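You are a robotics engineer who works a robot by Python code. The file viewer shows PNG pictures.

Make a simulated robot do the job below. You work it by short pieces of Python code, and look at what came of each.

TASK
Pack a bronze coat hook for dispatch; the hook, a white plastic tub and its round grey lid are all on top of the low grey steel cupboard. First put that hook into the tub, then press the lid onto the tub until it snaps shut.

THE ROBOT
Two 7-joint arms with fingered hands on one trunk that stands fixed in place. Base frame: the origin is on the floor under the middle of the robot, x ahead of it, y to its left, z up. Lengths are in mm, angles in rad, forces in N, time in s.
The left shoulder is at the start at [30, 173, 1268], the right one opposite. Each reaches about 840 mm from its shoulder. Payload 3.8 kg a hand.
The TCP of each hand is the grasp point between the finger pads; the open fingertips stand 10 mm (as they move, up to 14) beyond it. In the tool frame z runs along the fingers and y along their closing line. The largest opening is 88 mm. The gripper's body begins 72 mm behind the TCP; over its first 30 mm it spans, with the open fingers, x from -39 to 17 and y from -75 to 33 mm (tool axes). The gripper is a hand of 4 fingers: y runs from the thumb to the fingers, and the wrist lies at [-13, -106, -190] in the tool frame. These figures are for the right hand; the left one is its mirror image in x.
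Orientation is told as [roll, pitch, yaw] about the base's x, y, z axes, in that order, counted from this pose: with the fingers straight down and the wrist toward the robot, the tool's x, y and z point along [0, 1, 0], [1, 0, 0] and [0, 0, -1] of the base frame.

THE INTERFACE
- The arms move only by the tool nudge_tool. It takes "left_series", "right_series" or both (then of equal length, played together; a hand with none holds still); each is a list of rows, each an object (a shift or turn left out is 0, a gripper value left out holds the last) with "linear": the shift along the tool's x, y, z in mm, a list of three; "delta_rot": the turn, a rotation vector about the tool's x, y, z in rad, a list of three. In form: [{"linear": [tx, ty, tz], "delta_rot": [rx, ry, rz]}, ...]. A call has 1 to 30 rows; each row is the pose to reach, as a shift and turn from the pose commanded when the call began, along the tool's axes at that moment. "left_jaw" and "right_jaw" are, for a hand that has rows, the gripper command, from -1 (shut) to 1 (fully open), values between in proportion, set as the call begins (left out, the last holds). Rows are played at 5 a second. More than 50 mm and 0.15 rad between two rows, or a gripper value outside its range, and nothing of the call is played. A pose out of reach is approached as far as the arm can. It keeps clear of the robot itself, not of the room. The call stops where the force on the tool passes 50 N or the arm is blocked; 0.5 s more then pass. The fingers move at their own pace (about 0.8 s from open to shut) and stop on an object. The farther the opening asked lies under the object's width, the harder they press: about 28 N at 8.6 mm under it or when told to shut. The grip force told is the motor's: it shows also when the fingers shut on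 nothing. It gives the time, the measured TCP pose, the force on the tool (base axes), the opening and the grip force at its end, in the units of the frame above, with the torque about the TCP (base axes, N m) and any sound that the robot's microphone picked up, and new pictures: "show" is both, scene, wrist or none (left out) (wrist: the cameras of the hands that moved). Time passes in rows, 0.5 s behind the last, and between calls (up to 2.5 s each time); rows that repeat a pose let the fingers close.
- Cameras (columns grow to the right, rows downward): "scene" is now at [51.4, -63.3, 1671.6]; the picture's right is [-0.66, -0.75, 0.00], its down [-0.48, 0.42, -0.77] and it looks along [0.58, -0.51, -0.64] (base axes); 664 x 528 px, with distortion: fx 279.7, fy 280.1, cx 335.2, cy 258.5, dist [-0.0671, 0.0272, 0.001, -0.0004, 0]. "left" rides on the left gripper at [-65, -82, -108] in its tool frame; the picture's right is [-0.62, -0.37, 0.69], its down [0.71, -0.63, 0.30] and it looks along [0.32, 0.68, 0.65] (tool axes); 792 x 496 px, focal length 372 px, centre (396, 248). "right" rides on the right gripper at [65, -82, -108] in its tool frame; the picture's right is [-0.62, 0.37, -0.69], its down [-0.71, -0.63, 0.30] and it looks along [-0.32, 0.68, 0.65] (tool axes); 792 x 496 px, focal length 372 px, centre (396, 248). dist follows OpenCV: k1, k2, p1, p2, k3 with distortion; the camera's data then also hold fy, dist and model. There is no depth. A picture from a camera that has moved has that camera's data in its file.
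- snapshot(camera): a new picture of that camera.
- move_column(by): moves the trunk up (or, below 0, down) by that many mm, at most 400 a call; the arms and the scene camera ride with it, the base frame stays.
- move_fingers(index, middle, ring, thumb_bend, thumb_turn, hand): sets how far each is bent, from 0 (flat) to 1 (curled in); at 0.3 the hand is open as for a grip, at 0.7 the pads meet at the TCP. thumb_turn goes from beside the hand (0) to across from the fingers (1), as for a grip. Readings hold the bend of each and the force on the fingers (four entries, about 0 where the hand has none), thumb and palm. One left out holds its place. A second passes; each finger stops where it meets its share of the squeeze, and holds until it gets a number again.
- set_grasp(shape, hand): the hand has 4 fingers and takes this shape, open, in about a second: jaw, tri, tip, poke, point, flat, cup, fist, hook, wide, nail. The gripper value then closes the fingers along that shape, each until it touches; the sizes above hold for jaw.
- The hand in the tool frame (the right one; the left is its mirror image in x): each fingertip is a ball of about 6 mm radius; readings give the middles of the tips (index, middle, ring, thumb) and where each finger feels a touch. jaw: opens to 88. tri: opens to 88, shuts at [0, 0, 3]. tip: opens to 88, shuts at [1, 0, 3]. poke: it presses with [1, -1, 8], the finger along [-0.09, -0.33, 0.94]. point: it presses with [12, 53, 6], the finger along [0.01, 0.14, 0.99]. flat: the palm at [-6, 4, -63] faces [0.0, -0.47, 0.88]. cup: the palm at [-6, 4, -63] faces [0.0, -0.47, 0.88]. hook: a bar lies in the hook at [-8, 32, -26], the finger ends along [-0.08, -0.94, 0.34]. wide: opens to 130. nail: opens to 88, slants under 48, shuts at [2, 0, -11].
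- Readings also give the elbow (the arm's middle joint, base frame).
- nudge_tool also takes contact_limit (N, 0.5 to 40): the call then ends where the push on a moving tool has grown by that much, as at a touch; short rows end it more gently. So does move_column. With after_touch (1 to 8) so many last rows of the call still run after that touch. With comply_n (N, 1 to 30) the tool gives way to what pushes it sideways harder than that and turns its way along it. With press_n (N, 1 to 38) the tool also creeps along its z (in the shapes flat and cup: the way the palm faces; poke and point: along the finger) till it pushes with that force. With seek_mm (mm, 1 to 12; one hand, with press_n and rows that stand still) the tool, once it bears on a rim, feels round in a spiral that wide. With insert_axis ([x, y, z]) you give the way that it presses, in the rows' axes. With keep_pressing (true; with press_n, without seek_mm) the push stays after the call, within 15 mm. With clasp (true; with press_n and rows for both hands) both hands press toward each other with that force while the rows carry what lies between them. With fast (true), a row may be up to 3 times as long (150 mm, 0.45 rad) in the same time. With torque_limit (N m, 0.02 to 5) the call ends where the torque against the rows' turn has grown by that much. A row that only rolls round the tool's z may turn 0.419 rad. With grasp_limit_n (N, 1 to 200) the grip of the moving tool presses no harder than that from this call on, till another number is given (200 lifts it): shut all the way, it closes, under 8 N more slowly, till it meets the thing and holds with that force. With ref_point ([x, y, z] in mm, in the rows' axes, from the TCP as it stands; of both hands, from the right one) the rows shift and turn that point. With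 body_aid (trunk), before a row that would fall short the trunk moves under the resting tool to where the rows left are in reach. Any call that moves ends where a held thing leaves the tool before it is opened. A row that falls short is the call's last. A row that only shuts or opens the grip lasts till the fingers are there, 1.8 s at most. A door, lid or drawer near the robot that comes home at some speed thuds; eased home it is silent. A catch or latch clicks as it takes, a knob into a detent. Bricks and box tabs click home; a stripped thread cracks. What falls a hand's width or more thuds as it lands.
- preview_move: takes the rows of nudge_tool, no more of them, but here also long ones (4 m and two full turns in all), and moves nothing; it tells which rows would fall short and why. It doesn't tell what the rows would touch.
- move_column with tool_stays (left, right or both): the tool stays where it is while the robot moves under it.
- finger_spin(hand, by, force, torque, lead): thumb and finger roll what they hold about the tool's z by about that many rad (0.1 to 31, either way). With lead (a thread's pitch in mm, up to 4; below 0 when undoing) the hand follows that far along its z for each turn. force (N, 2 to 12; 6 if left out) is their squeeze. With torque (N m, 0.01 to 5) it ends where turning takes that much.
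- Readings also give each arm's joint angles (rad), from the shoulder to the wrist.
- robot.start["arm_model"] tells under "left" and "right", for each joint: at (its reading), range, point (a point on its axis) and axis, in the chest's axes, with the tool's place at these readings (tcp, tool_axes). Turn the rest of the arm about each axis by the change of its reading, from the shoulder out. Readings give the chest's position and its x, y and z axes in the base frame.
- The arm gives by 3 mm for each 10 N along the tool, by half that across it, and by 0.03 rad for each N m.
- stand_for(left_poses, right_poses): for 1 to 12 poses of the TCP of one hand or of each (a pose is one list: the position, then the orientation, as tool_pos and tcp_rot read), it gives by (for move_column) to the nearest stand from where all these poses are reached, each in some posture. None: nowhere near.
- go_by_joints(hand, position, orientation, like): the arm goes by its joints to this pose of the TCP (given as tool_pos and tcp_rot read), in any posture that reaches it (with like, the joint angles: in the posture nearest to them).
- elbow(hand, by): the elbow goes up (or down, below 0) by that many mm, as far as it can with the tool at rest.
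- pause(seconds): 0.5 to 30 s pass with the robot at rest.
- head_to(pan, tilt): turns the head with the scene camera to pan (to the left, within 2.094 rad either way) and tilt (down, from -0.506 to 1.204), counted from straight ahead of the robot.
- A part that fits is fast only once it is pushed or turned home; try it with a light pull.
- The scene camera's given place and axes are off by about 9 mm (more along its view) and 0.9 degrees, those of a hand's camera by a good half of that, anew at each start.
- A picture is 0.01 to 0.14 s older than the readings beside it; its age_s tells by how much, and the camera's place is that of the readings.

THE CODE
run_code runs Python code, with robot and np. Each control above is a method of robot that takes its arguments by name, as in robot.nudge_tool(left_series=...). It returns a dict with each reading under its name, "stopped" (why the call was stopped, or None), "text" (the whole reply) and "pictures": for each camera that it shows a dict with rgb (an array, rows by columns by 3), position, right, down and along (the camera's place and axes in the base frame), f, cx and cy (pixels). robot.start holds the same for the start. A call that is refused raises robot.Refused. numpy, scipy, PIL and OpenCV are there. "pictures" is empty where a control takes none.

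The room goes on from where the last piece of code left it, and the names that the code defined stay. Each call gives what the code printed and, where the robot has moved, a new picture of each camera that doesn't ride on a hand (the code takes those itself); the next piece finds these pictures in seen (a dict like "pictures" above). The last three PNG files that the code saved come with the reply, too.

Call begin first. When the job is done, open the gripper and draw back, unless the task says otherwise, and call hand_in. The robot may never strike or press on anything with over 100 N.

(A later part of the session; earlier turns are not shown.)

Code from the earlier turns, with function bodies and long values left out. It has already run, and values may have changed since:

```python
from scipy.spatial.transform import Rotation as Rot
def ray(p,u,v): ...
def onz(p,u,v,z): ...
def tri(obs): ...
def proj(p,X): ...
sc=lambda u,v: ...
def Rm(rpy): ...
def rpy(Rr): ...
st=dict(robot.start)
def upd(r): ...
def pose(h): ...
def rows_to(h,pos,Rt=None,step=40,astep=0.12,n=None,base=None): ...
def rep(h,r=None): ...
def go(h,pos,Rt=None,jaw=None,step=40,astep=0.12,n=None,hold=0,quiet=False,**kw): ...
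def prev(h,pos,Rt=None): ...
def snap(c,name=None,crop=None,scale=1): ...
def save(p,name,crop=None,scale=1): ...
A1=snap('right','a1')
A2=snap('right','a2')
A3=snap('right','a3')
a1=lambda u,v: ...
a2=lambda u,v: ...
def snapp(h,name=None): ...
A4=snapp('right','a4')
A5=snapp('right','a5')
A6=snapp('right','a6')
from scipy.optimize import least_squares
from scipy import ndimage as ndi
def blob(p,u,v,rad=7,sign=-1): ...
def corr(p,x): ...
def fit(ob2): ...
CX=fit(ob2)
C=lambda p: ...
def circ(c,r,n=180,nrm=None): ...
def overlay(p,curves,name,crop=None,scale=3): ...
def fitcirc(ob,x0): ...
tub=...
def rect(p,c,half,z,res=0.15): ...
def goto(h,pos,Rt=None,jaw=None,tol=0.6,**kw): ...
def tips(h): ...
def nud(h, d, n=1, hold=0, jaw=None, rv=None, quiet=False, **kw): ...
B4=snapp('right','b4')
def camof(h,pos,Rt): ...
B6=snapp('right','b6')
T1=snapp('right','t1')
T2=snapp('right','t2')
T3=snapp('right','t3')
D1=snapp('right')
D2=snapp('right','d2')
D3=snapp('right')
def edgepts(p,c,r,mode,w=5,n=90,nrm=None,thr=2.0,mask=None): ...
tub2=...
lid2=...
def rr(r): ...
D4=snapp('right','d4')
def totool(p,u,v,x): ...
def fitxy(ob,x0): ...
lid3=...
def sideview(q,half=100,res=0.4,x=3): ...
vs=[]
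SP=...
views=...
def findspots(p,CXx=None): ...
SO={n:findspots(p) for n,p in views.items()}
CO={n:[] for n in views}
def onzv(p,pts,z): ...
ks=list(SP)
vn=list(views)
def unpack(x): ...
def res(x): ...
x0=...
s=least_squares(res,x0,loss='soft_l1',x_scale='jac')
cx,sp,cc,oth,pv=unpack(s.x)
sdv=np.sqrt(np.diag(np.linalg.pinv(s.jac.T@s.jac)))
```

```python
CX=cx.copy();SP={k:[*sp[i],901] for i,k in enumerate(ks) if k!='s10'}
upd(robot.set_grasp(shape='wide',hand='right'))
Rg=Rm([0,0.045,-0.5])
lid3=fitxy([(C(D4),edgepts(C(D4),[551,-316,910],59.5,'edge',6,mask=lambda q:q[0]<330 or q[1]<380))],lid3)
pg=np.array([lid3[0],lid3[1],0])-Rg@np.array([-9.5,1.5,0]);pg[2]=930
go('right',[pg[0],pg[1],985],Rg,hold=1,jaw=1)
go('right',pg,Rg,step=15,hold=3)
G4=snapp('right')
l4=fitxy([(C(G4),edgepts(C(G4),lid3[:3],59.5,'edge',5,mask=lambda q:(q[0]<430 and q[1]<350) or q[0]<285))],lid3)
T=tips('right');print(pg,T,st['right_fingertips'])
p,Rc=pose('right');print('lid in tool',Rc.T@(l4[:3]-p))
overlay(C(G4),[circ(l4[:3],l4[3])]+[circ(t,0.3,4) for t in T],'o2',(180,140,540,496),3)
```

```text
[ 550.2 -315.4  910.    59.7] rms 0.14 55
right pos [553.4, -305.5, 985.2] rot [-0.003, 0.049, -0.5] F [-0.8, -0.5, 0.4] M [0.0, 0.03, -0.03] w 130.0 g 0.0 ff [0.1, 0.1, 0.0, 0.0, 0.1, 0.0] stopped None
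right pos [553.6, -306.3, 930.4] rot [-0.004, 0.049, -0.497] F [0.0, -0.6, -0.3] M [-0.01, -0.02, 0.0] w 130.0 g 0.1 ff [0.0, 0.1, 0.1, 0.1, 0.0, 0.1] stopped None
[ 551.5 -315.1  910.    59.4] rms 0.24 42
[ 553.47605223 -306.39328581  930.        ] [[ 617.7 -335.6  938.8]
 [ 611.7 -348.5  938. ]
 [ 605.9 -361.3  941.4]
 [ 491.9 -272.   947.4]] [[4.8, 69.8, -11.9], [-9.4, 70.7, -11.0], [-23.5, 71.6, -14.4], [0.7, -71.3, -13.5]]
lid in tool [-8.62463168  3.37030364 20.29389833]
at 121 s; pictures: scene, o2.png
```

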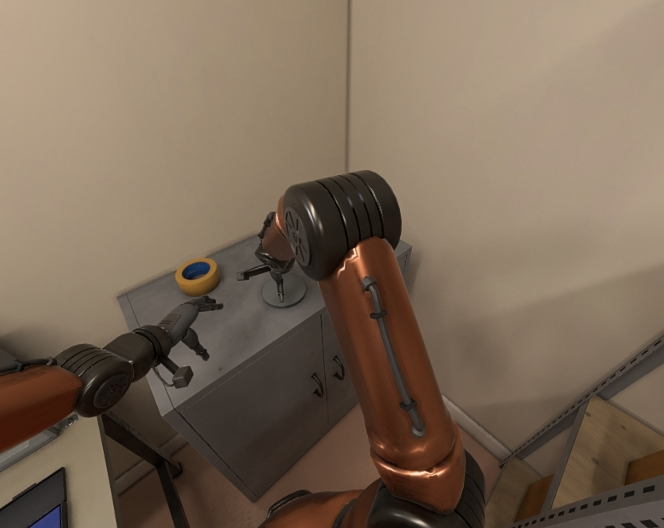

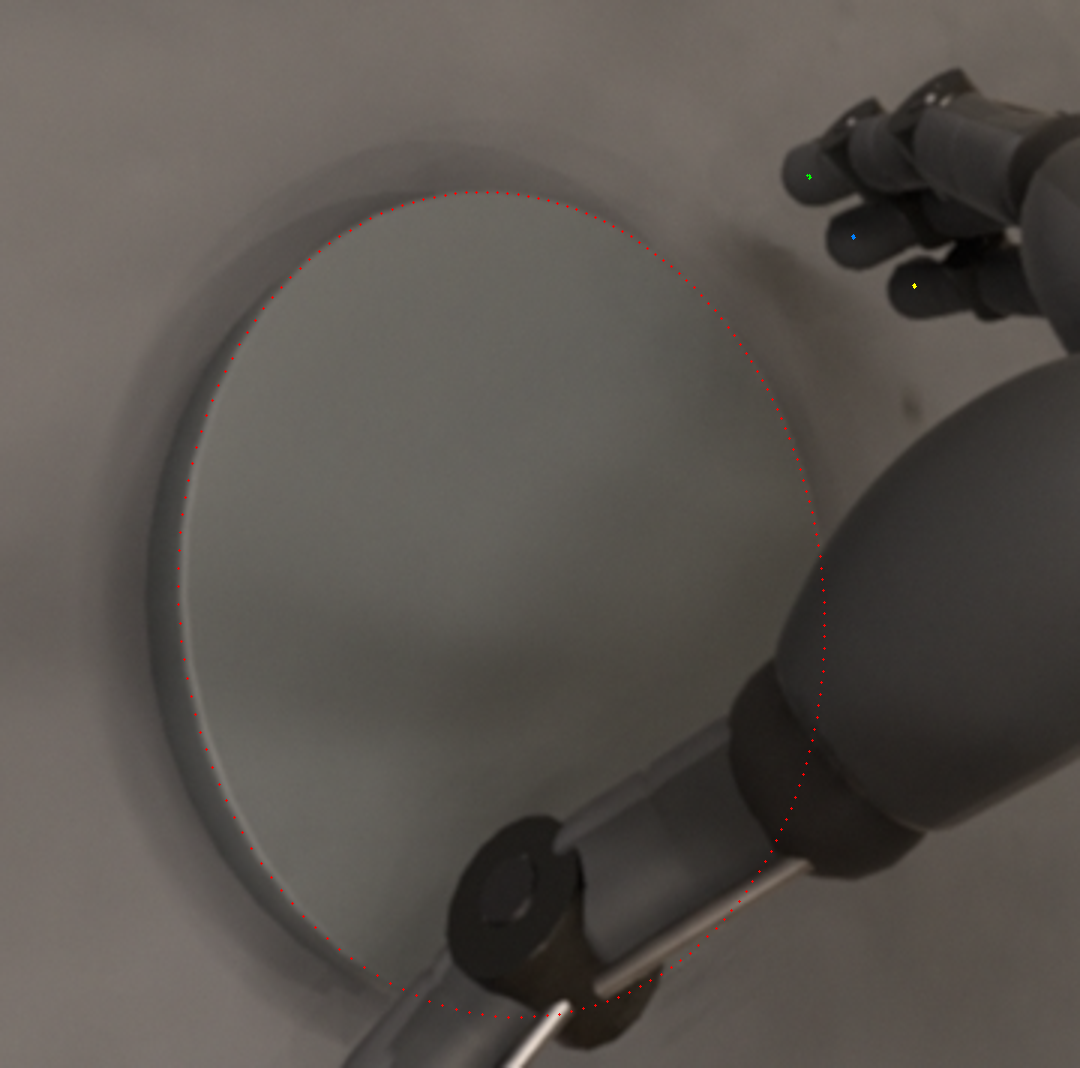

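```python
nud('right',[0,0,-15],n=3,contact_limit=2)
r=nud('right',[0,0,900.0-pose('right')[0][2]],n=8,hold=2,contact_limit=2);rr(r)
T=tips('right');print(T,np.hypot(T[:,0]-551.3,T[:,1]+315.2))
d=Rm([0,0,-0.5])@np.array([0,-4.5,0])
r=nud('right',d,n=3,hold=2,contact_limit=2,grasp_limit_n=5);rr(r)
T=tips('right');print(T,np.hypot(T[:,0]-551.3,T[:,1]+315.2))
r=upd(robot.move_fingers(thumb_bend=0.0,hand='right'));rep('right');rr(r);print(tips('right'))
G5=snapp('right','g1');L4=snapp('left');save(L4,'l3',(380,100,620,280),4.5)
```

```text
right pos [552.5, -304.8, 914.9] rot [-0.004, 0.049, -0.497] F [0.4, -0.2, 0.3] M [0.02, 0.0, 0.03] w 130.0 g 0.0 ff [0.0, 0.1, 0.0, 0.1, 0.0, 0.0] stopped None
right pos [552.5, -305.7, 899.9] rot [-0.004, 0.049, -0.497] F [0.2, -0.8, -0.1] M [-0.01, -0.01, -0.04] w 130.0 g 0.1 ff [0.0, 0.0, 0.0, 0.0, 0.0, 0.0] stopped None
right_mean force: [-0.07, -0.13, 0.32]
right_fingertips: [[4.8, 69.8, -11.9], [-9.4, 70.7, -11.0], [-23.5, 71.6, -14.4], [0.7, -71.3, -13.5]]
[[ 616.6 -335.   908.3]
 [ 610.6 -347.9  907.5]
 [ 604.8 -360.7  910.9]
 [ 490.8 -271.4  916.9]] [68.23584102 67.71838746 70.2317592  74.6906286 ]
right pos [548.9, -302.3, 900.8] rot [-0.004, 0.049, -0.497] F [0.7, -0.3, 0.1] M [-0.01, -0.02, -0.03] w 130.0 g 0.1 ff [0.0, 0.0, 0.0, 0.0, 0.0, 0.0] stopped None
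right_mean force: [-0.13, 0.14, -0.05]
right_fingertips: [[4.8, 69.8, -11.9], [-9.4, 70.7, -11.0], [-23.5, 71.6, -14.4], [0.7, -71.3, -13.5]]
[[ 613.  -331.6  909.2]
 [ 607.  -344.5  908.4]
 [ 601.2 -357.3  911.8]
 [ 487.2 -268.   917.8]] [63.84238404 62.93631702 65.28721161 79.60307783]
right pos [549.0, -302.4, 900.9] rot [-0.004, 0.049, -0.497] F [-0.8, -0.3, -0.2] M [0.01, 0.03, 0.0] w 122.1 g 0.1 ff [0.0, 0.0, 0.0, 0.1, 0.1, 0.0] stopped None
right_mean force: [-0.11, 0.08, -0.05]
right_fingertips: [[4.8, 69.8, -11.9], [-9.4, 70.7, -11.0], [-23.5, 71.6, -14.4], [-8.8, -66.2, -7.5]]
[[ 613.1 -331.7  909.3]
 [ 607.1 -344.6  908.5]
 [ 601.3 -357.4  911.9]
 [ 487.  -278.8  911.7]]
at 126 s; pictures: scene, g1.png, l3.png
```

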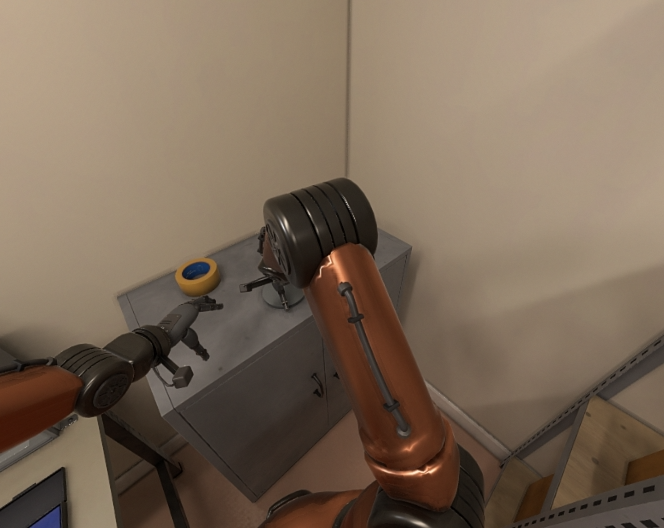

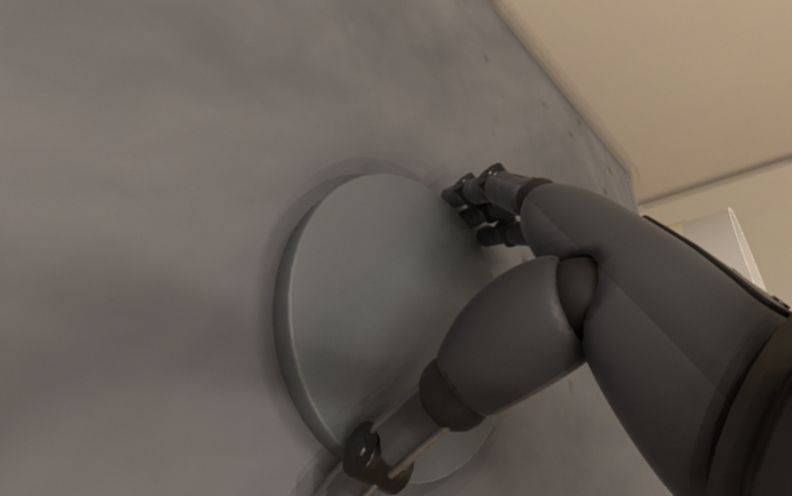

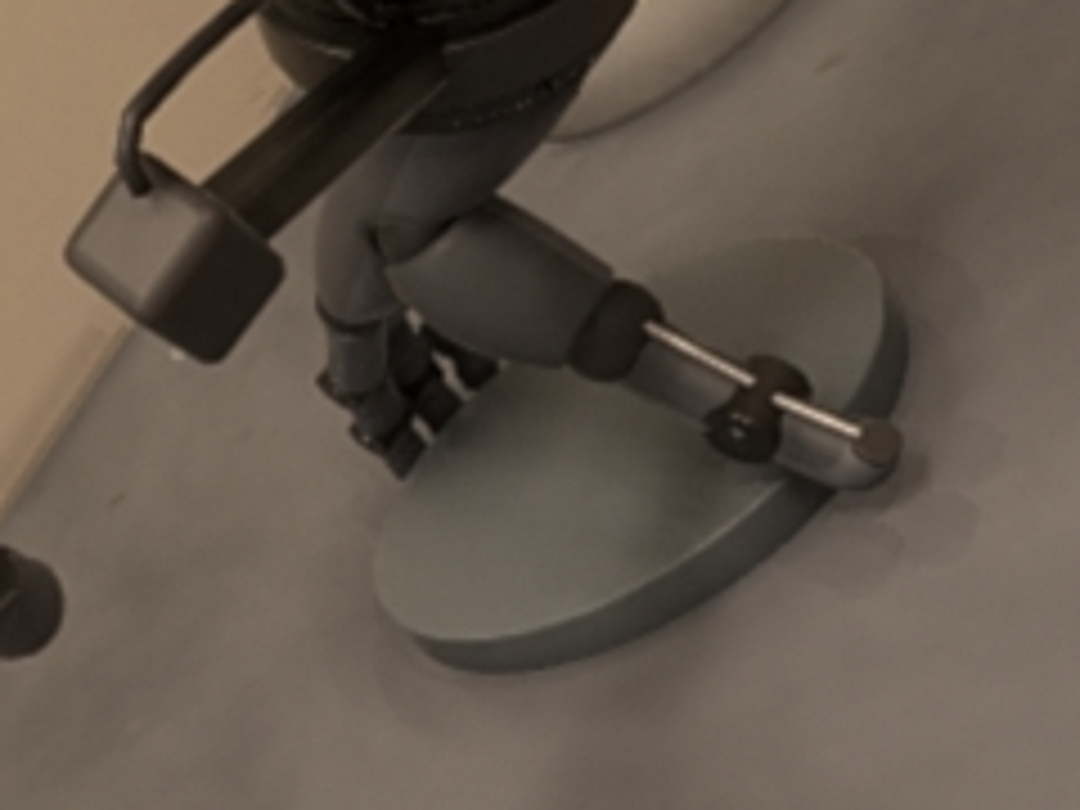

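```python
r=nud('right',[0,0,-1.2],n=1,hold=2)
for tb in (0.15,0.3):
    r=upd(robot.move_fingers(thumb_bend=tb,hand='right'));rep('right');rr(r);print(tips('right'),st['right_bend'])
G5=snapp('right','g1');L4=snapp('left');save(L4,'l3',(380,100,620,280),4.5)
```

```text
right pos [550.0, -304.1, 899.7] rot [-0.004, 0.049, -0.497] F [0.3, 0.1, 0.4] M [0.03, 0.0, -0.02] w 120.4 g 0.0 ff [0.0, 0.0, 0.1, 0.1, 0.1, 0.0] stopped None
right pos [548.5, -304.7, 899.1] rot [-0.003, 0.05, -0.498] F [0.7, -0.3, 1.4] M [0.05, 0.09, -0.04] w 116.0 g 3.7 ff [1.7, 1.5, 0.2, 0.1, 4.0, 0.0] stopped None
right_mean force: [0.0, 0.04, 0.9]
right_fingertips: [[5.6, 72.1, -14.5], [-9.6, 71.9, -12.2], [-23.5, 71.6, -14.4], [-12.9, -58.1, -3.6]]
right_touch: [[3.9, 65.9, -15.6], [-9.7, 67.5, -11.9], -, [-11.1, -49.7, -8.9]]
[[ 615.1 -334.5  910. ]
 [ 607.6 -347.7  907.7]
 [ 600.8 -359.8  910. ]
 [ 491.5 -288.4  905.6]] [0.12, 0.14, 0.12, 0.23, 1.0]
right pos [548.3, -304.6, 899.2] rot [-0.005, 0.052, -0.497] F [0.2, 0.0, 3.1] M [0.06, 0.13, -0.06] w 116.1 g 4.8 ff [1.8, 1.7, 0.5, 0.0, 5.2, 0.0] stopped None
right_mean force: [-0.05, 0.4, 2.37]
right_fingertips: [[5.6, 72.1, -14.5], [-8.5, 72.9, -11.5], [-23.5, 71.6, -14.4], [-15.5, -56.8, -3.3]]
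right_touch: [[4.4, 66.3, -14.7], [-10.0, 68.0, -11.7], [-22.1, 66.0, -15.0], [-13.5, -49.3, -8.2]]
[[ 615.  -334.3  909.9]
 [ 608.8 -347.   906.9]
 [ 600.6 -359.6  910. ]
 [ 491.2 -291.2  905.5]] [0.11, 0.14, 0.12, 0.23, 1.0]
at 130 s; pictures: scene, g1.png, l3.png
```

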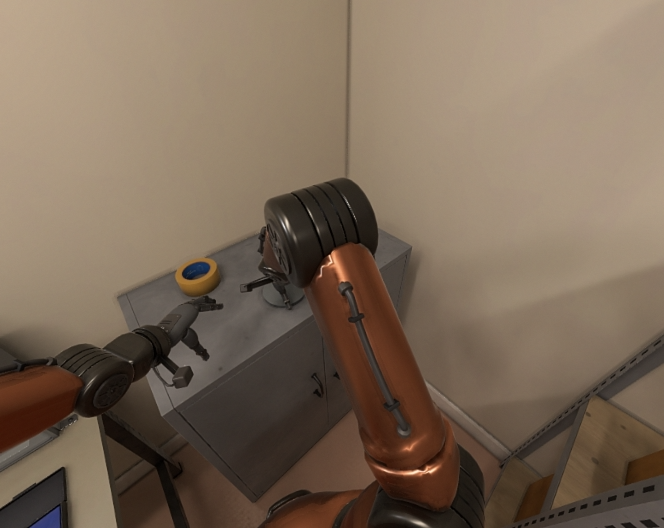

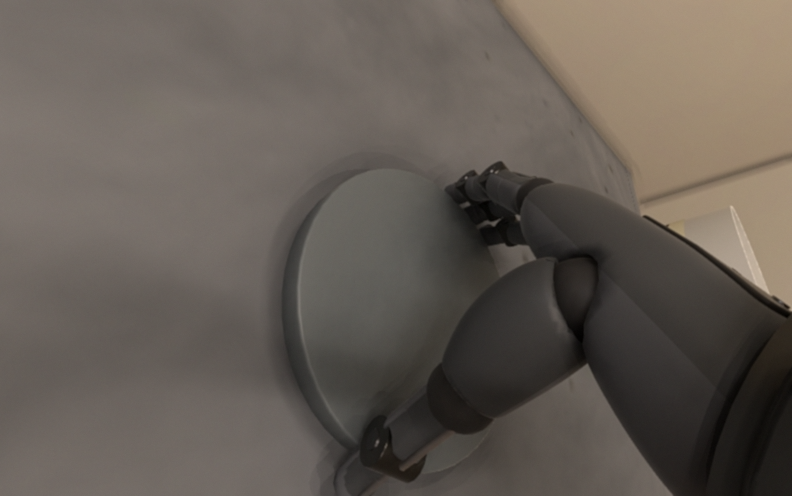

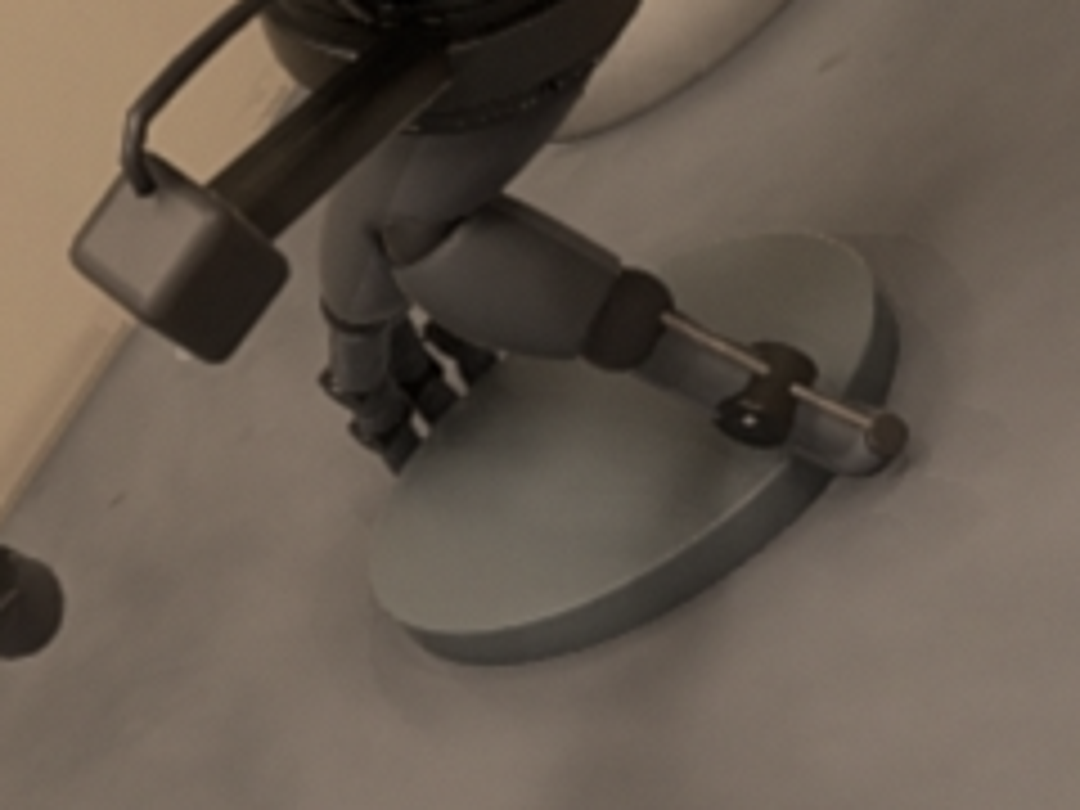

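```python
for i in range(5):
    r=nud('right',[0,0,2.2],n=2,hold=1);rr(r)
    if r['stopped'] or st['right_finger forces'][4]<1: break
G5=snapp('right','g1');L4=snapp('left');save(L4,'l3',(380,100,620,280),4.5)
```

```text
right pos [548.9, -304.7, 902.6] rot [-0.005, 0.051, -0.498] F [-0.4, 0.3, 0.4] M [0.0, 0.05, -0.03] w 115.3 g 4.3 ff [1.9, 1.8, 0.5, 0.0, 4.2, 0.1] stopped None
right_fingertips: [[5.6, 72.1, -14.5], [-8.5, 72.9, -11.5], [-23.5, 71.6, -14.4], [-15.5, -56.8, -3.3]]
right_touch: [[3.5, 67.2, -14.7], [-10.0, 68.3, -13.0], [-21.8, 66.4, -15.1], [-12.5, -49.1, -7.4]]
right pos [549.1, -303.9, 903.5] rot [-0.003, 0.049, -0.496] F [-0.5, 0.3, -0.7] M [-0.01, 0.0, 0.02] w 114.7 g 3.5 ff [1.8, 1.8, 0.5, 0.1, 3.4, 0.0] stopped None
right_fingertips: [[5.6, 72.1, -14.5], [-8.5, 72.9, -11.5], [-23.5, 71.6, -14.4], [-15.4, -55.6, -2.9]]
right_touch: [[3.5, 67.1, -15.6], [-9.4, 68.0, -12.9], [-22.3, 66.7, -15.5], [-13.6, -49.2, -5.7]]
right pos [548.6, -303.4, 905.9] rot [-0.003, 0.049, -0.496] F [0.1, 0.1, 0.2] M [0.02, -0.04, 0.03] w 114.5 g 3.0 ff [1.7, 1.6, 0.5, 0.1, 3.2, 0.0] stopped None
right_fingertips: [[5.6, 72.1, -14.5], [-8.5, 72.9, -11.5], [-23.5, 71.6, -14.4], [-15.4, -55.6, -2.9]]
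right_touch: [[3.5, 66.5, -15.3], [-9.8, 67.9, -12.8], [-22.1, 65.9, -14.9], [-12.6, -49.0, -4.6]]
right pos [547.7, -304.2, 907.6] rot [-0.003, 0.049, -0.496] F [0.2, 0.9, -1.1] M [0.03, 0.02, -0.02] w 114.5 g 2.6 ff [1.8, 1.8, 0.6, 0.0, 3.2, 0.0] stopped None
right_fingertips: [[5.6, 72.1, -14.5], [-8.5, 72.9, -11.5], [-23.5, 71.6, -14.4], [-15.4, -55.6, -2.9]]
right_touch: [[4.2, 66.8, -14.7], [-10.6, 67.8, -13.4], [-21.8, 65.8, -15.0], [-13.1, -48.0, -4.6]]
right pos [550.1, -304.9, 910.4] rot [-0.003, 0.049, -0.496] F [0.7, 0.1, -0.2] M [0.0, -0.02, -0.02] w 114.5 g 3.5 ff [1.6, 1.7, 0.5, 0.0, 3.2, 0.0] stopped None
right_fingertips: [[5.6, 72.1, -14.5], [-8.5, 72.9, -11.5], [-23.5, 71.6, -14.4], [-15.4, -55.6, -2.9]]
right_touch: [[3.5, 66.5, -15.0], [-9.9, 67.3, -12.5], [-21.7, 66.8, -14.8], [-12.6, -48.9, -4.4]]
at 133 s; pictures: scene, g1.png, l3.png
```

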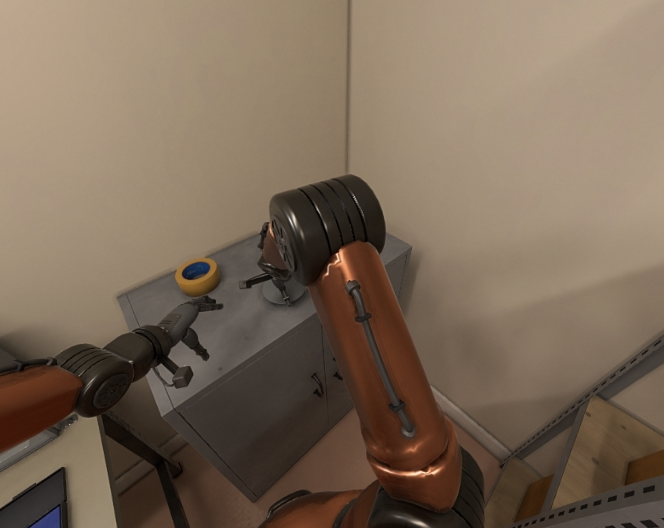

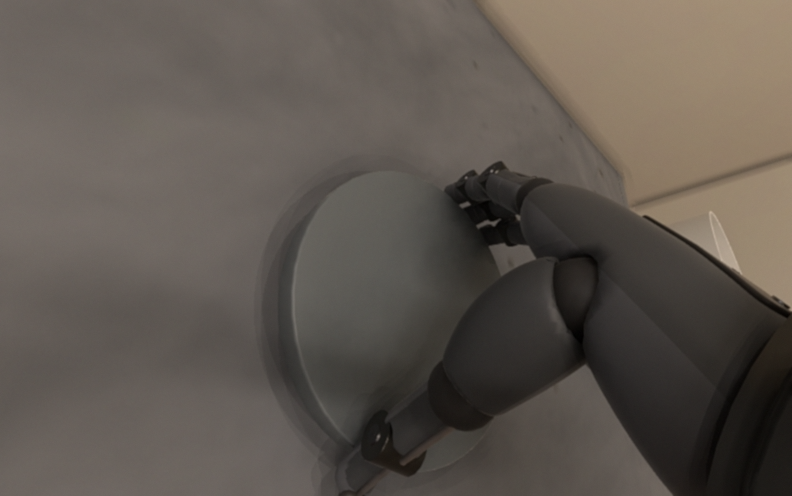

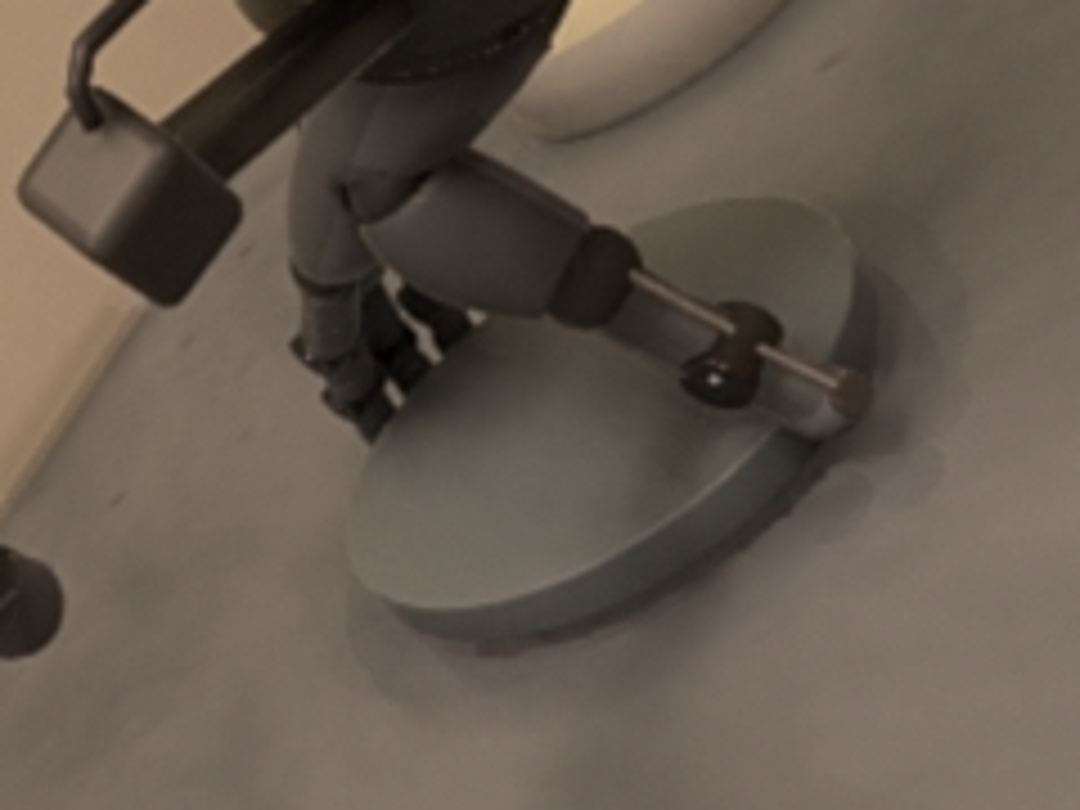

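```python
def lidfit(p,x0,w=4,mask=None,r=59.4):
    # lid top circle in the tool frame: x,y,z,rx,ry
    pp,Rc=p['tcp'];q=C(p)
    qt=dict(q,position=Rc.T@(q['position']-pp),right=Rc.T@q['right'],down=Rc.T@q['down'],along=Rc.T@q['along'])
    x=np.array(x0,float)
    for ww in (w,3):
        pts=np.array(edgepts(qt,x[:3],r,'edge',ww,n=180,nrm=x[3:],mask=mask,thr=1.5))
        d=qt['along']+np.outer((pts[:,0]-qt['cx'])/qt['f'],qt['right'])+np.outer((pts[:,1]-qt['cy'])/qt['f'],qt['down'])
        def res(x):
            n=Rot.from_rotvec([x[3],x[4],0]).apply([0,0,1])
            Q=qt['position']+d*(((x[:3]-qt['position'])@n)/(d@n))[:,None]
            return np.linalg.norm(Q-x[:3],axis=1)-r
        s=least_squares(res,x,loss='soft_l1',f_scale=0.2);x=s.x
    print('lid in tool',x.round(3),'n',len(pts),'rms',np.sqrt(np.mean(s.fun**2)).round(2))
    return x,qt
mk=lambda q:(q[0]<432 and q[1]<300) or q[0]<335 or (q[1]>440 and q[0]>435)
x5,qt=lidfit(G5,[-9,9,-10,0.08,0],8,mk)
for i in range(2):
    r=upd(robot.pause(seconds=5));rep('right');rr(r)
    G6=snapp('right');x6,qt=lidfit(G6,x5,4,mk)
print(np.abs(G6['rgb'].astype(float)-G5['rgb'])[170:480,290:500].mean())
overlay(qt,[circ(x6[:3],59.4,nrm=x6[3:])],'o2',(240,140,540,496),3)
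```

```text
lid in tool [-10.193   8.126  -8.395  -0.093  -0.022] n 81 rms 0.12
right pos [549.9, -304.5, 910.9] rot [-0.003, 0.049, -0.497] F [-0.6, 0.0, 1.1] M [0.0, 0.1, -0.01] w 110.5 g 2.2 ff [0.6, 1.0, 0.0, 0.0, 2.2, 0.0] stopped None
right_mean force: [0.1, -0.04, -0.03]
right_fingertips: [[6.1, 70.9, -13.1], [-9.0, 71.4, -11.6], [-23.5, 71.6, -14.4], [-14.5, -51.6, -1.6]]
right_touch: [[3.9, 66.1, -12.9], [-10.0, 67.4, -11.9], -, [-14.8, -50.1, 2.0]]
lid in tool [  24.296  -61.913 -143.2      0.628   -0.905] n 10 rms 0.0
right pos [548.0, -304.4, 911.3] rot [-0.004, 0.052, -0.496] F [0.0, 1.1, 2.2] M [0.02, 0.13, -0.03] w 108.6 g 2.4 ff [0.7, 1.1, 0.1, 0.0, 2.7, 0.0] stopped None
right_mean force: [-0.24, 0.52, 2.42]
right_fingertips: [[6.1, 70.9, -13.1], [-8.9, 71.5, -12.2], [-23.5, 71.6, -14.4], [-14.6, -50.1, -2.3]]
right_touch: [[4.2, 66.0, -12.5], [-9.1, 66.9, -10.6], -, [-14.5, -48.6, 2.7]]
lid in tool [  13.485  -80.303 -136.597    0.659   -0.483] n 2 rms 0.0
6.778049155145929
at 143 s; pictures: scene, o2.png
```

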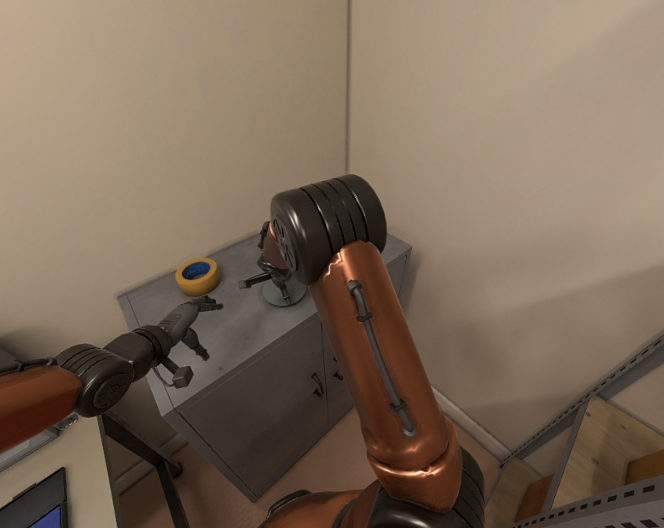

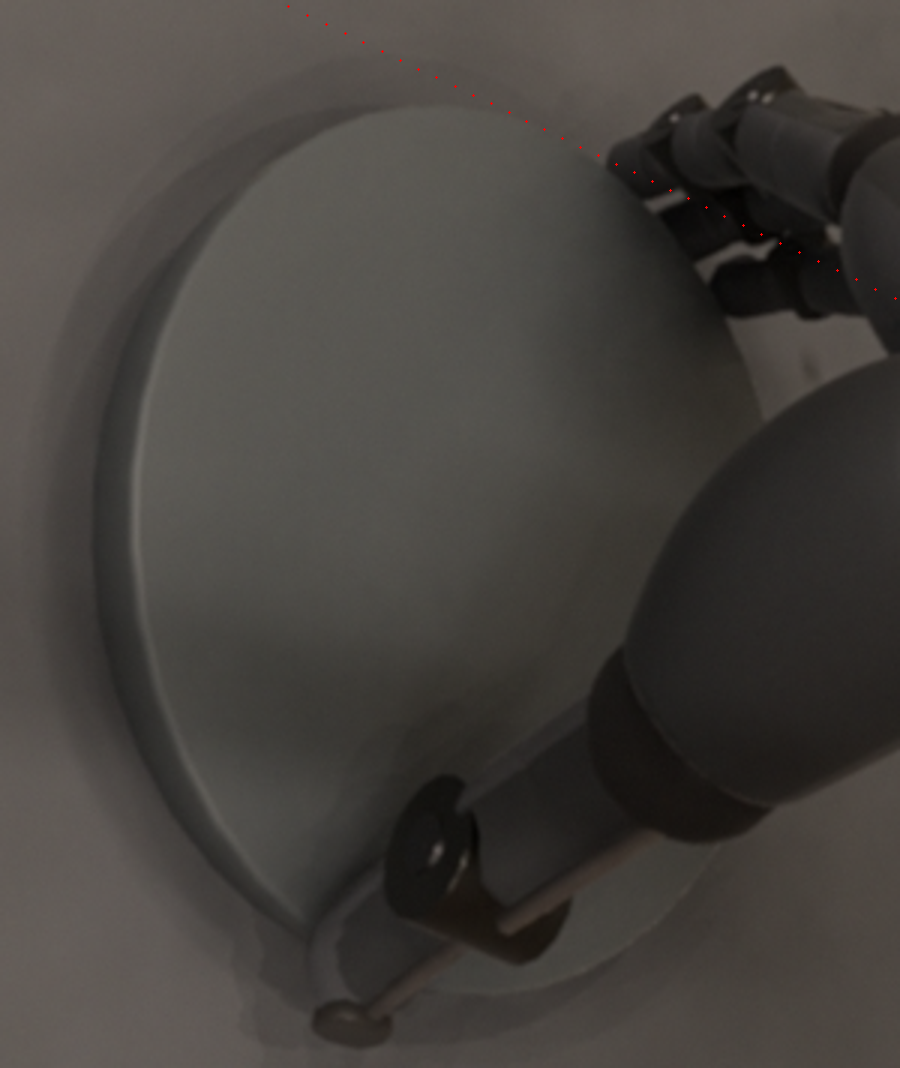

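```python
r=upd(robot.move_fingers(thumb_bend=0.0,hand='right'));rep('right')
d=Rm([0,0,-0.5])@np.array([0,3,0])
nud('right',d,n=1,hold=2)
nud('right',[0,0,85],n=5,hold=2)
D5=snapp('right')
l5=fitxy([(C(D5),edgepts(C(D5),[549,-315,910],59.5,'edge',8,mask=lambda q:q[0]<330 or q[1]<380))],lid3)
overlay(C(D5),[circ(l5[:3],l5[3])],'o2',(100,216,420,496),3)
tubc=np.array([602.2,-535.4,1000.2])
u=np.array([572,-708,0.]);u/=np.linalg.norm(u);yawL=np.arctan2(u[1],u[0])
for pit in (-0.3,-0.5,-0.7,-0.9):
    Rl=Rot.from_euler('z',yawL).as_matrix()@Rm([0,pit,0])
    out=[]
    for back in (0,20,40,60):
        tip=tubc-u*(64+back)+[0,0,8];pos=tip-Rl@np.array([-12,53,0])
        out.append(robot.stand_for(left_poses=[[*pos,*rpy(Rl)]])['text'])
    print(pit,out)
```

```text
right pos [548.0, -304.9, 910.5] rot [-0.002, 0.049, -0.498] F [0.8, -0.4, 0.4] M [-0.03, 0.0, -0.02] w 119.6 g 0.0 ff [0.0, 0.0, 0.1, 0.0, 0.0, 0.1] stopped None
right pos [549.9, -305.7, 911.2] rot [-0.002, 0.049, -0.498] F [-0.1, 0.0, 0.5] M [-0.02, 0.0, 0.03] w 119.6 g 0.1 ff [0.0, 0.1, 0.0, 0.0, 0.0, 0.1] stopped None
right pos [551.1, -305.8, 996.6] rot [-0.002, 0.049, -0.498] F [0.3, 0.0, -0.2] M [0.05, 0.02, 0.03] w 118.5 g 0.1 ff [0.0, 0.0, 0.0, 0.1, 0.1, 0.0] stopped None
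[ 551.7 -317.9  910.    59.6] rms 0.12 63
-0.3 ['by: None', 'by: None', 'by: None', 'by: 100.0']
-0.5 ['by: None', 'by: None', 'by: 0.0', 'by: 0.0']
-0.7 ['by: None', 'by: 0.0', 'by: 0.0', 'by: 0.0']
-0.9 ['by: None', 'by: None', 'by: 0.0', 'by: 0.0']
at 147 s; pictures: scene, o2.png
```

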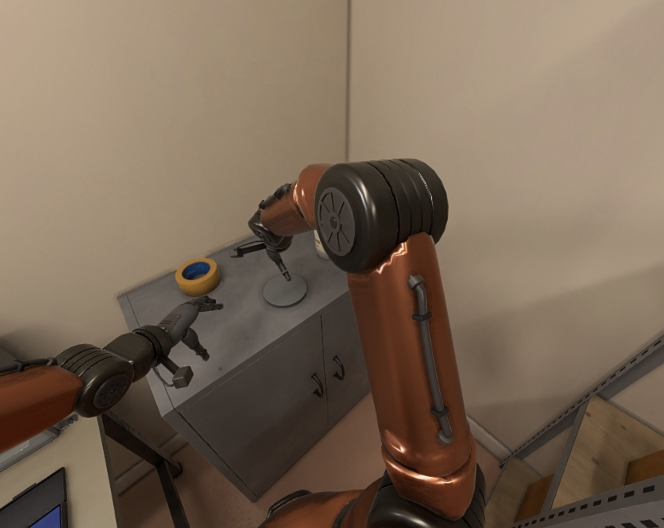

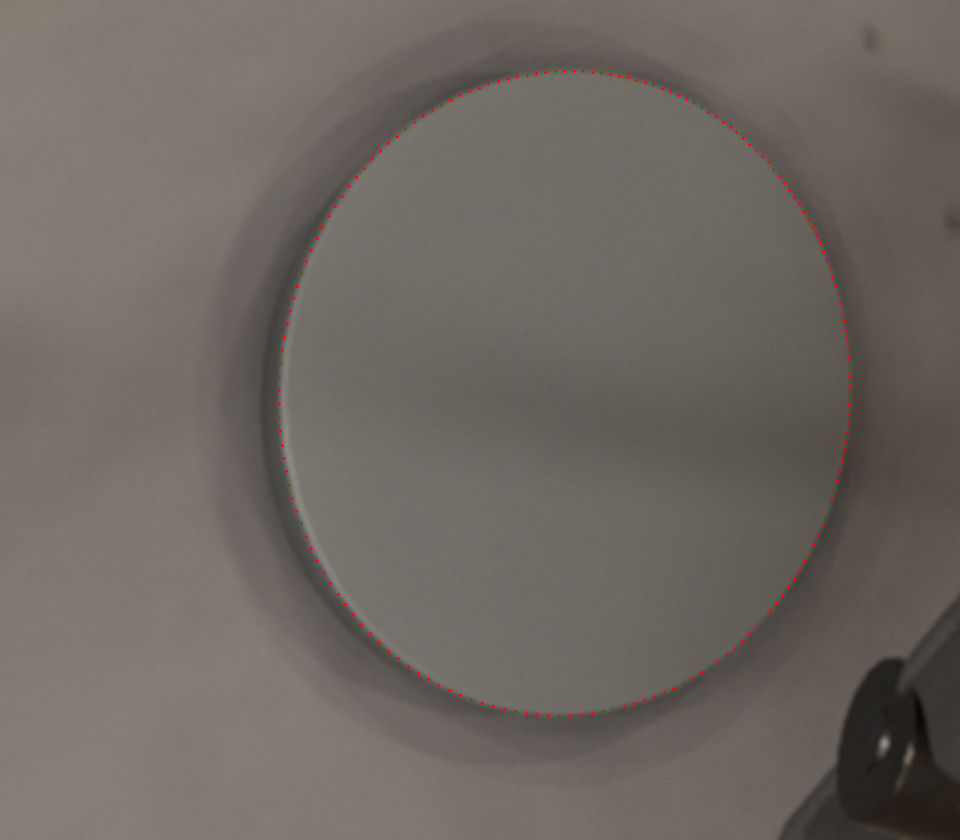

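```python
def Rii(yaw=0,tilt=0,roll=0):
    # fingers below, thumb above; tilt>0: fingers point upward
    M=np.array([[0,-1,0],[0,0,-1],[1,0,0.]]).T
    return Rot.from_euler('z',yaw).as_matrix()@Rot.from_euler('y',-tilt).as_matrix()@Rot.from_euler('x',roll).as_matrix()@M
def Ri(yaw=0,tilt=0):
    M=np.array([[0,1,0],[0,0,1],[1,0,0.]]).T
    return Rot.from_euler('z',yaw).as_matrix()@Rot.from_euler('y',-tilt).as_matrix()@M
import warnings;warnings.filterwarnings('ignore')
for nm,F in (('ii',Rii),('i',Ri)):
  for yaw in (0,-0.3,-0.55):
    u=np.array([np.cos(yaw),np.sin(yaw),0])
    ps=[[410,-330,908,*rpy(F(0))],[410,-330,1030,*rpy(F(0))],[*(tubc-u*65+[0,0,8]),*rpy(F(yaw))]]
    print(nm,yaw,[robot.stand_for(right_poses=[[float(v) for v in q]])['text'] for q in ps],robot.stand_for(right_poses=[[float(v) for v in q] for q in ps])['text'])
ims=[]
for pan,tilt in [(-1.7,0.7),(-0.5,1.1),(0.6,0.8)]:
    r=upd(robot.head_to(pan=pan,tilt=tilt));ims.append(r['pictures']['scene']);save(ims[-1],'s%d'%len(ims))
HS=ims
upd(robot.head_to(pan=-0.726,tilt=0.8));
```

```text
ii 0 ['by: 100.0', 'by: 0.0', 'by: 0.0'] by: 200.0
ii -0.3 ['by: 100.0', 'by: 0.0', 'by: 0.0'] by: 200.0
ii -0.55 ['by: 100.0', 'by: 0.0', 'by: 0.0'] by: 200.0
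i 0 ['by: 0.0', 'by: 0.0', 'by: 0.0'] by: 0.0
i -0.3 ['by: 0.0', 'by: 0.0', 'by: 0.0'] by: 0.0
i -0.55 ['by: 0.0', 'by: 0.0', 'by: 0.0'] by: 0.0
at 154 s; pictures: scene, s1.png, s2.png, s3.png
```

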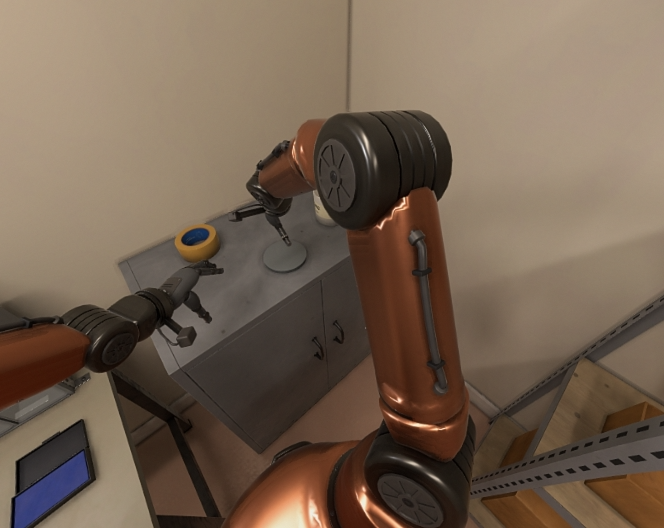

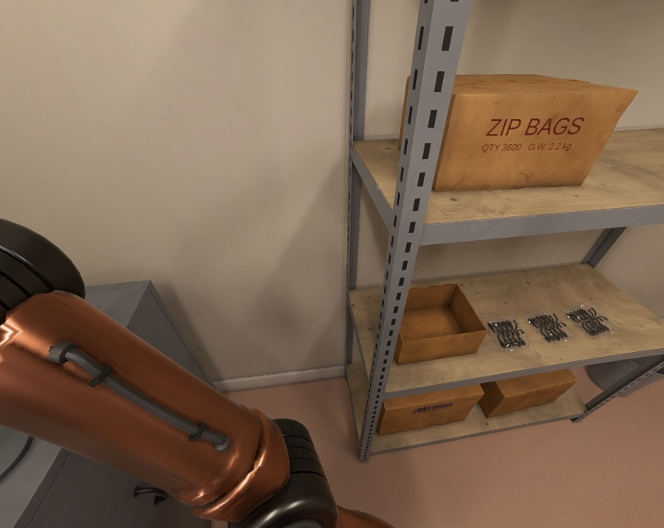

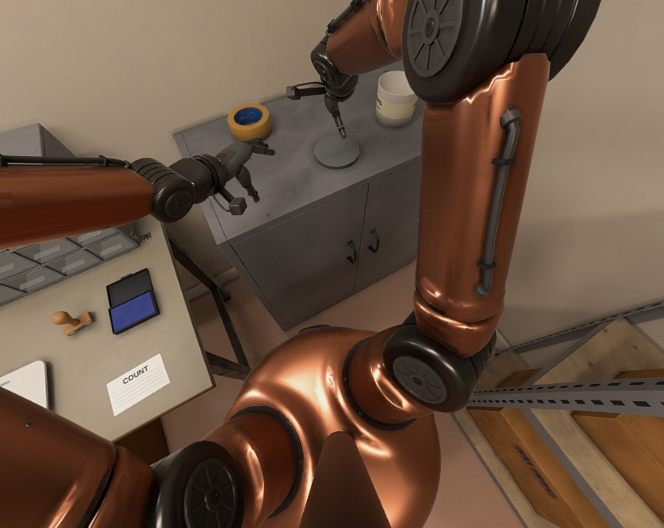

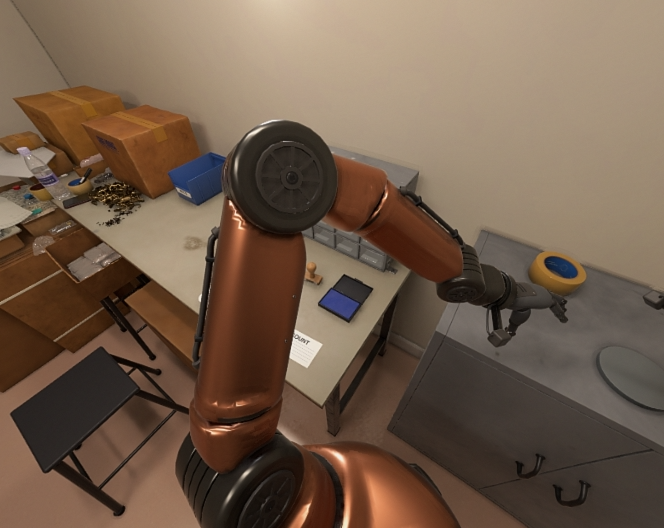

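```python
print('post',onz(HS[0],365,461,0),onz(HS[0],349,378,0),onz(HS[0],575,422,0))
print('front edge',onz(C(A1),0,285,901),onz(C(A1),170,410,901),onz(C(A1),0,279,901),onz(C(A6),0,400,901),onz(C(A4),370,492,901),onz(C(A4),450,415,901))
save(A1,'a1e',(0,250,330,496),3)
AM=robot.start['arm_model']
def fk(h,q):
    m=AM[h];Rr=np.eye(3);t=np.zeros(3);pts=[]
    for i in range(7):
        a=np.array(m['axis'][i]);p=np.array(m['point'][i]);pts.append(Rr@p+t)
        Ri_=Rot.from_rotvec(a/np.linalg.norm(a)*(q[i]-m['at'][i])).as_matrix()
        t=Rr@(p-Ri_@p)+t;Rr=Rr@Ri_
    return Rr@np.array(m['tcp'])+t,Rr@np.array(m['tool_axes']).T,np.array(pts)
ch=np.array(st['chest position'])
p,Rr,pts=fk('right',st['right_joint angles']);print(p+ch,pose('right')[0],pts[3]+ch,st['right_elbow'],st['right_joint angles'])
def iks(h,pos,Rt,chz,n=40,seed=0):
    rg=np.array(AM[h]['range']);rs=np.random.RandomState(seed);out=[]
    for k in range(n):
        def res(q):
            p,Rr,_=fk(h,q);return np.concatenate([(p+[0,0,chz]-pos)/100,Rot.from_matrix(Rt.T@Rr).as_rotvec()])
        s=least_squares(res,rs.uniform(rg[:,0]+.2,rg[:,1]-.2),bounds=(rg[:,0]+.03,rg[:,1]-.03),max_nfev=60)
        if s.cost<1e-6: out.append((np.min(np.minimum(s.x-rg[:,0],rg[:,1]-s.x)),s.x,fk(h,s.x)[2][3]+[0,0,chz]))
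    out.sort(key=lambda o:-o[0]);return out
for nm,Rt in (('i',Ri(0)),('ii',Rii(0))):
  for chz in (1058,1258):
    print(nm,chz)
    for m,q,e in iks('right',np.array([410,-330,908.]),Rt,chz,25)[:4]: print('  ',round(m,2),q.round(2),e.round())
```

```text
post [-208.7249648  -421.51612026    0.        ] [-201.93666663 -812.39553115    0.        ] [-1266.87332631  -432.25194309     0.        ]
front edge [ 436.29496791 -235.08981189  901.        ] [ 434.66584691 -341.85818663  901.        ] [ 438.34857059 -232.74508747  901.        ] [ 436.81925073 -424.3877619   901.        ] [ 437.98762768 -505.77538179  901.        ] [ 441.22389197 -635.64933712  901.        ]
[ 550.75000373 -306.02490486  996.12713628] [ 551.1 -306.   996.7] [ 196.43849461 -240.70376055 1329.9851264 ] [197.7, -240.0, 1328.3] [-0.278, 0.449, -0.506, 1.714, -0.679, 0.469, 0.81]
i 1058
   0.43 [ 1.69  1.42  0.8   2.14 -1.69 -1.35 -0.63] [  17. -485.  969.]
   0.26 [1.38 1.2  0.47 2.14 1.65 1.75 2.51] [ 106. -488. 1038.]
   0.23 [ 1.35  1.19  0.45  2.14 -1.48 -1.78 -0.63] [ 112. -487. 1041.]
   0.16 [ 1.29  1.16  0.38  2.14 -1.44 -1.85 -0.62] [ 129. -482. 1051.]
i 1258
   0.26 [1.41 1.78 0.44 1.39 1.41 1.74 2.74] [  95. -423. 1062.]
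   0.25 [1.42 1.79 0.46 1.39 1.39 1.72 2.75] [  91. -423. 1060.]
   0.22 [1.52 1.84 0.57 1.39 1.26 1.62 2.77] [  66. -418. 1048.]
   0.16 [1.6  1.9  0.67 1.39 1.14 1.52 2.81] [  43. -408. 1035.]
ii 1058
ii 1258
   0.35 [ 1.14  1.12  0.28  2.21 -0.53 -0.96  2.34] [ 167. -467. 1268.]
   0.35 [ 1.24  1.15  0.38  2.21 -0.5  -0.91  2.22] [ 141. -478. 1254.]
   0.35 [ 1.3   1.17  0.43  2.21 -0.49 -0.88  2.16] [ 128. -482. 1246.]
   0.35 [ 1.42  1.24  0.56  2.21 -0.43 -0.82  1.99] [  95. -489. 1225.]
at 154 s; pictures: a1e.png
```

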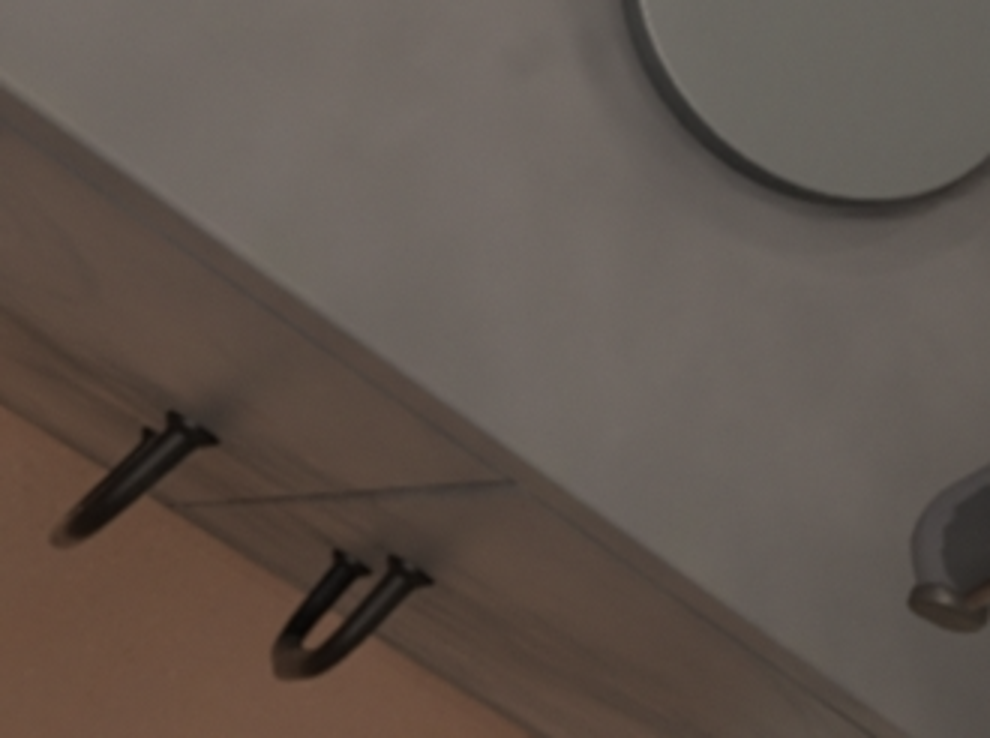

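```python
print(onz(C(A1),0,275,901),onz(C(A1),170,250+455/3,901),onz(C(A1),300,495,901))
upd(robot.set_grasp(shape='wide',hand='right'))
Rg=Rm([0,0.045,0])
pg=np.array([l5[0],l5[1],0])-Rg@np.array([-9.5,0.5,0]);pg[2]=925
go('right',[pg[0],pg[1],975],Rg,hold=1,jaw=1)
go('right',pg,Rg,step=15,hold=3)
p=pose('right')[0]
nud('right',[pg[0]-p[0],pg[1]-p[1],900.8-p[2]],n=8,hold=2,contact_limit=2)
T=tips('right');print(T,np.hypot(T[:,0]-l5[0],T[:,1]-l5[1]))
if not st['stopped']:
    r=nud('right',[-55,0,0],n=14,hold=1,contact_limit=3);rr(r)
G7=snapp('right','g1');L4=snapp('left','l3')
l6=fitxy([(C(G7),edgepts(C(G7),[pose('right')[0][0]+5.5,l5[1],910],59.5,'edge',8,mask=mk))],lid3)
```

```text
[ 439.72554204 -231.17291451  901.        ] [ 438.02384356 -338.61855994  901.        ] [ 437.9049313 -449.3384578  901.       ]
right pos [552.3, -308.3, 973.9] rot [-0.006, 0.041, 0.001] F [-0.1, 0.5, -0.3] M [0.04, -0.01, 0.04] w 128.7 g 0.1 ff [0.1, 0.0, 0.0, 0.0, 0.0, 0.0] stopped None
right pos [550.2, -308.6, 925.0] rot [0.0, 0.047, 0.001] F [-0.5, -1.0, 0.6] M [-0.02, 0.04, 0.0] w 128.7 g 0.2 ff [0.1, 0.0, 0.0, 0.0, 0.0, 0.1] stopped None
right pos [550.9, -307.9, 900.1] rot [0.0, 0.047, -0.001] F [-0.4, -0.4, 0.2] M [-0.01, 0.02, 0.0] w 128.7 g 0.0 ff [0.0, 0.0, 0.1, 0.1, 0.0, 0.0] stopped None
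[[ 621.3 -302.4  909.2]
 [ 621.7 -316.8  907.2]
 [ 623.1 -331.5  911.1]
 [ 480.4 -308.1  916.1]] [71.30078519 69.99539048 72.66198299 71.99000842]
right pos [497.0, -307.3, 900.8] rot [-0.002, 0.047, -0.001] F [-0.1, 0.5, 0.1] M [0.01, 0.03, -0.02] w 128.7 g 0.0 ff [0.1, 0.1, 0.0, 0.0, 0.0, 0.0] stopped None
right_fingertips: [[5.6, 69.9, -12.4], [-8.8, 70.4, -10.4], [-23.5, 71.6, -14.4], [-0.3, -71.2, -12.7]]
[ 502.5 -317.2  910.    59.7] rms 0.1 43
at 164 s; pictures: scene, g1.png, l3.png
```

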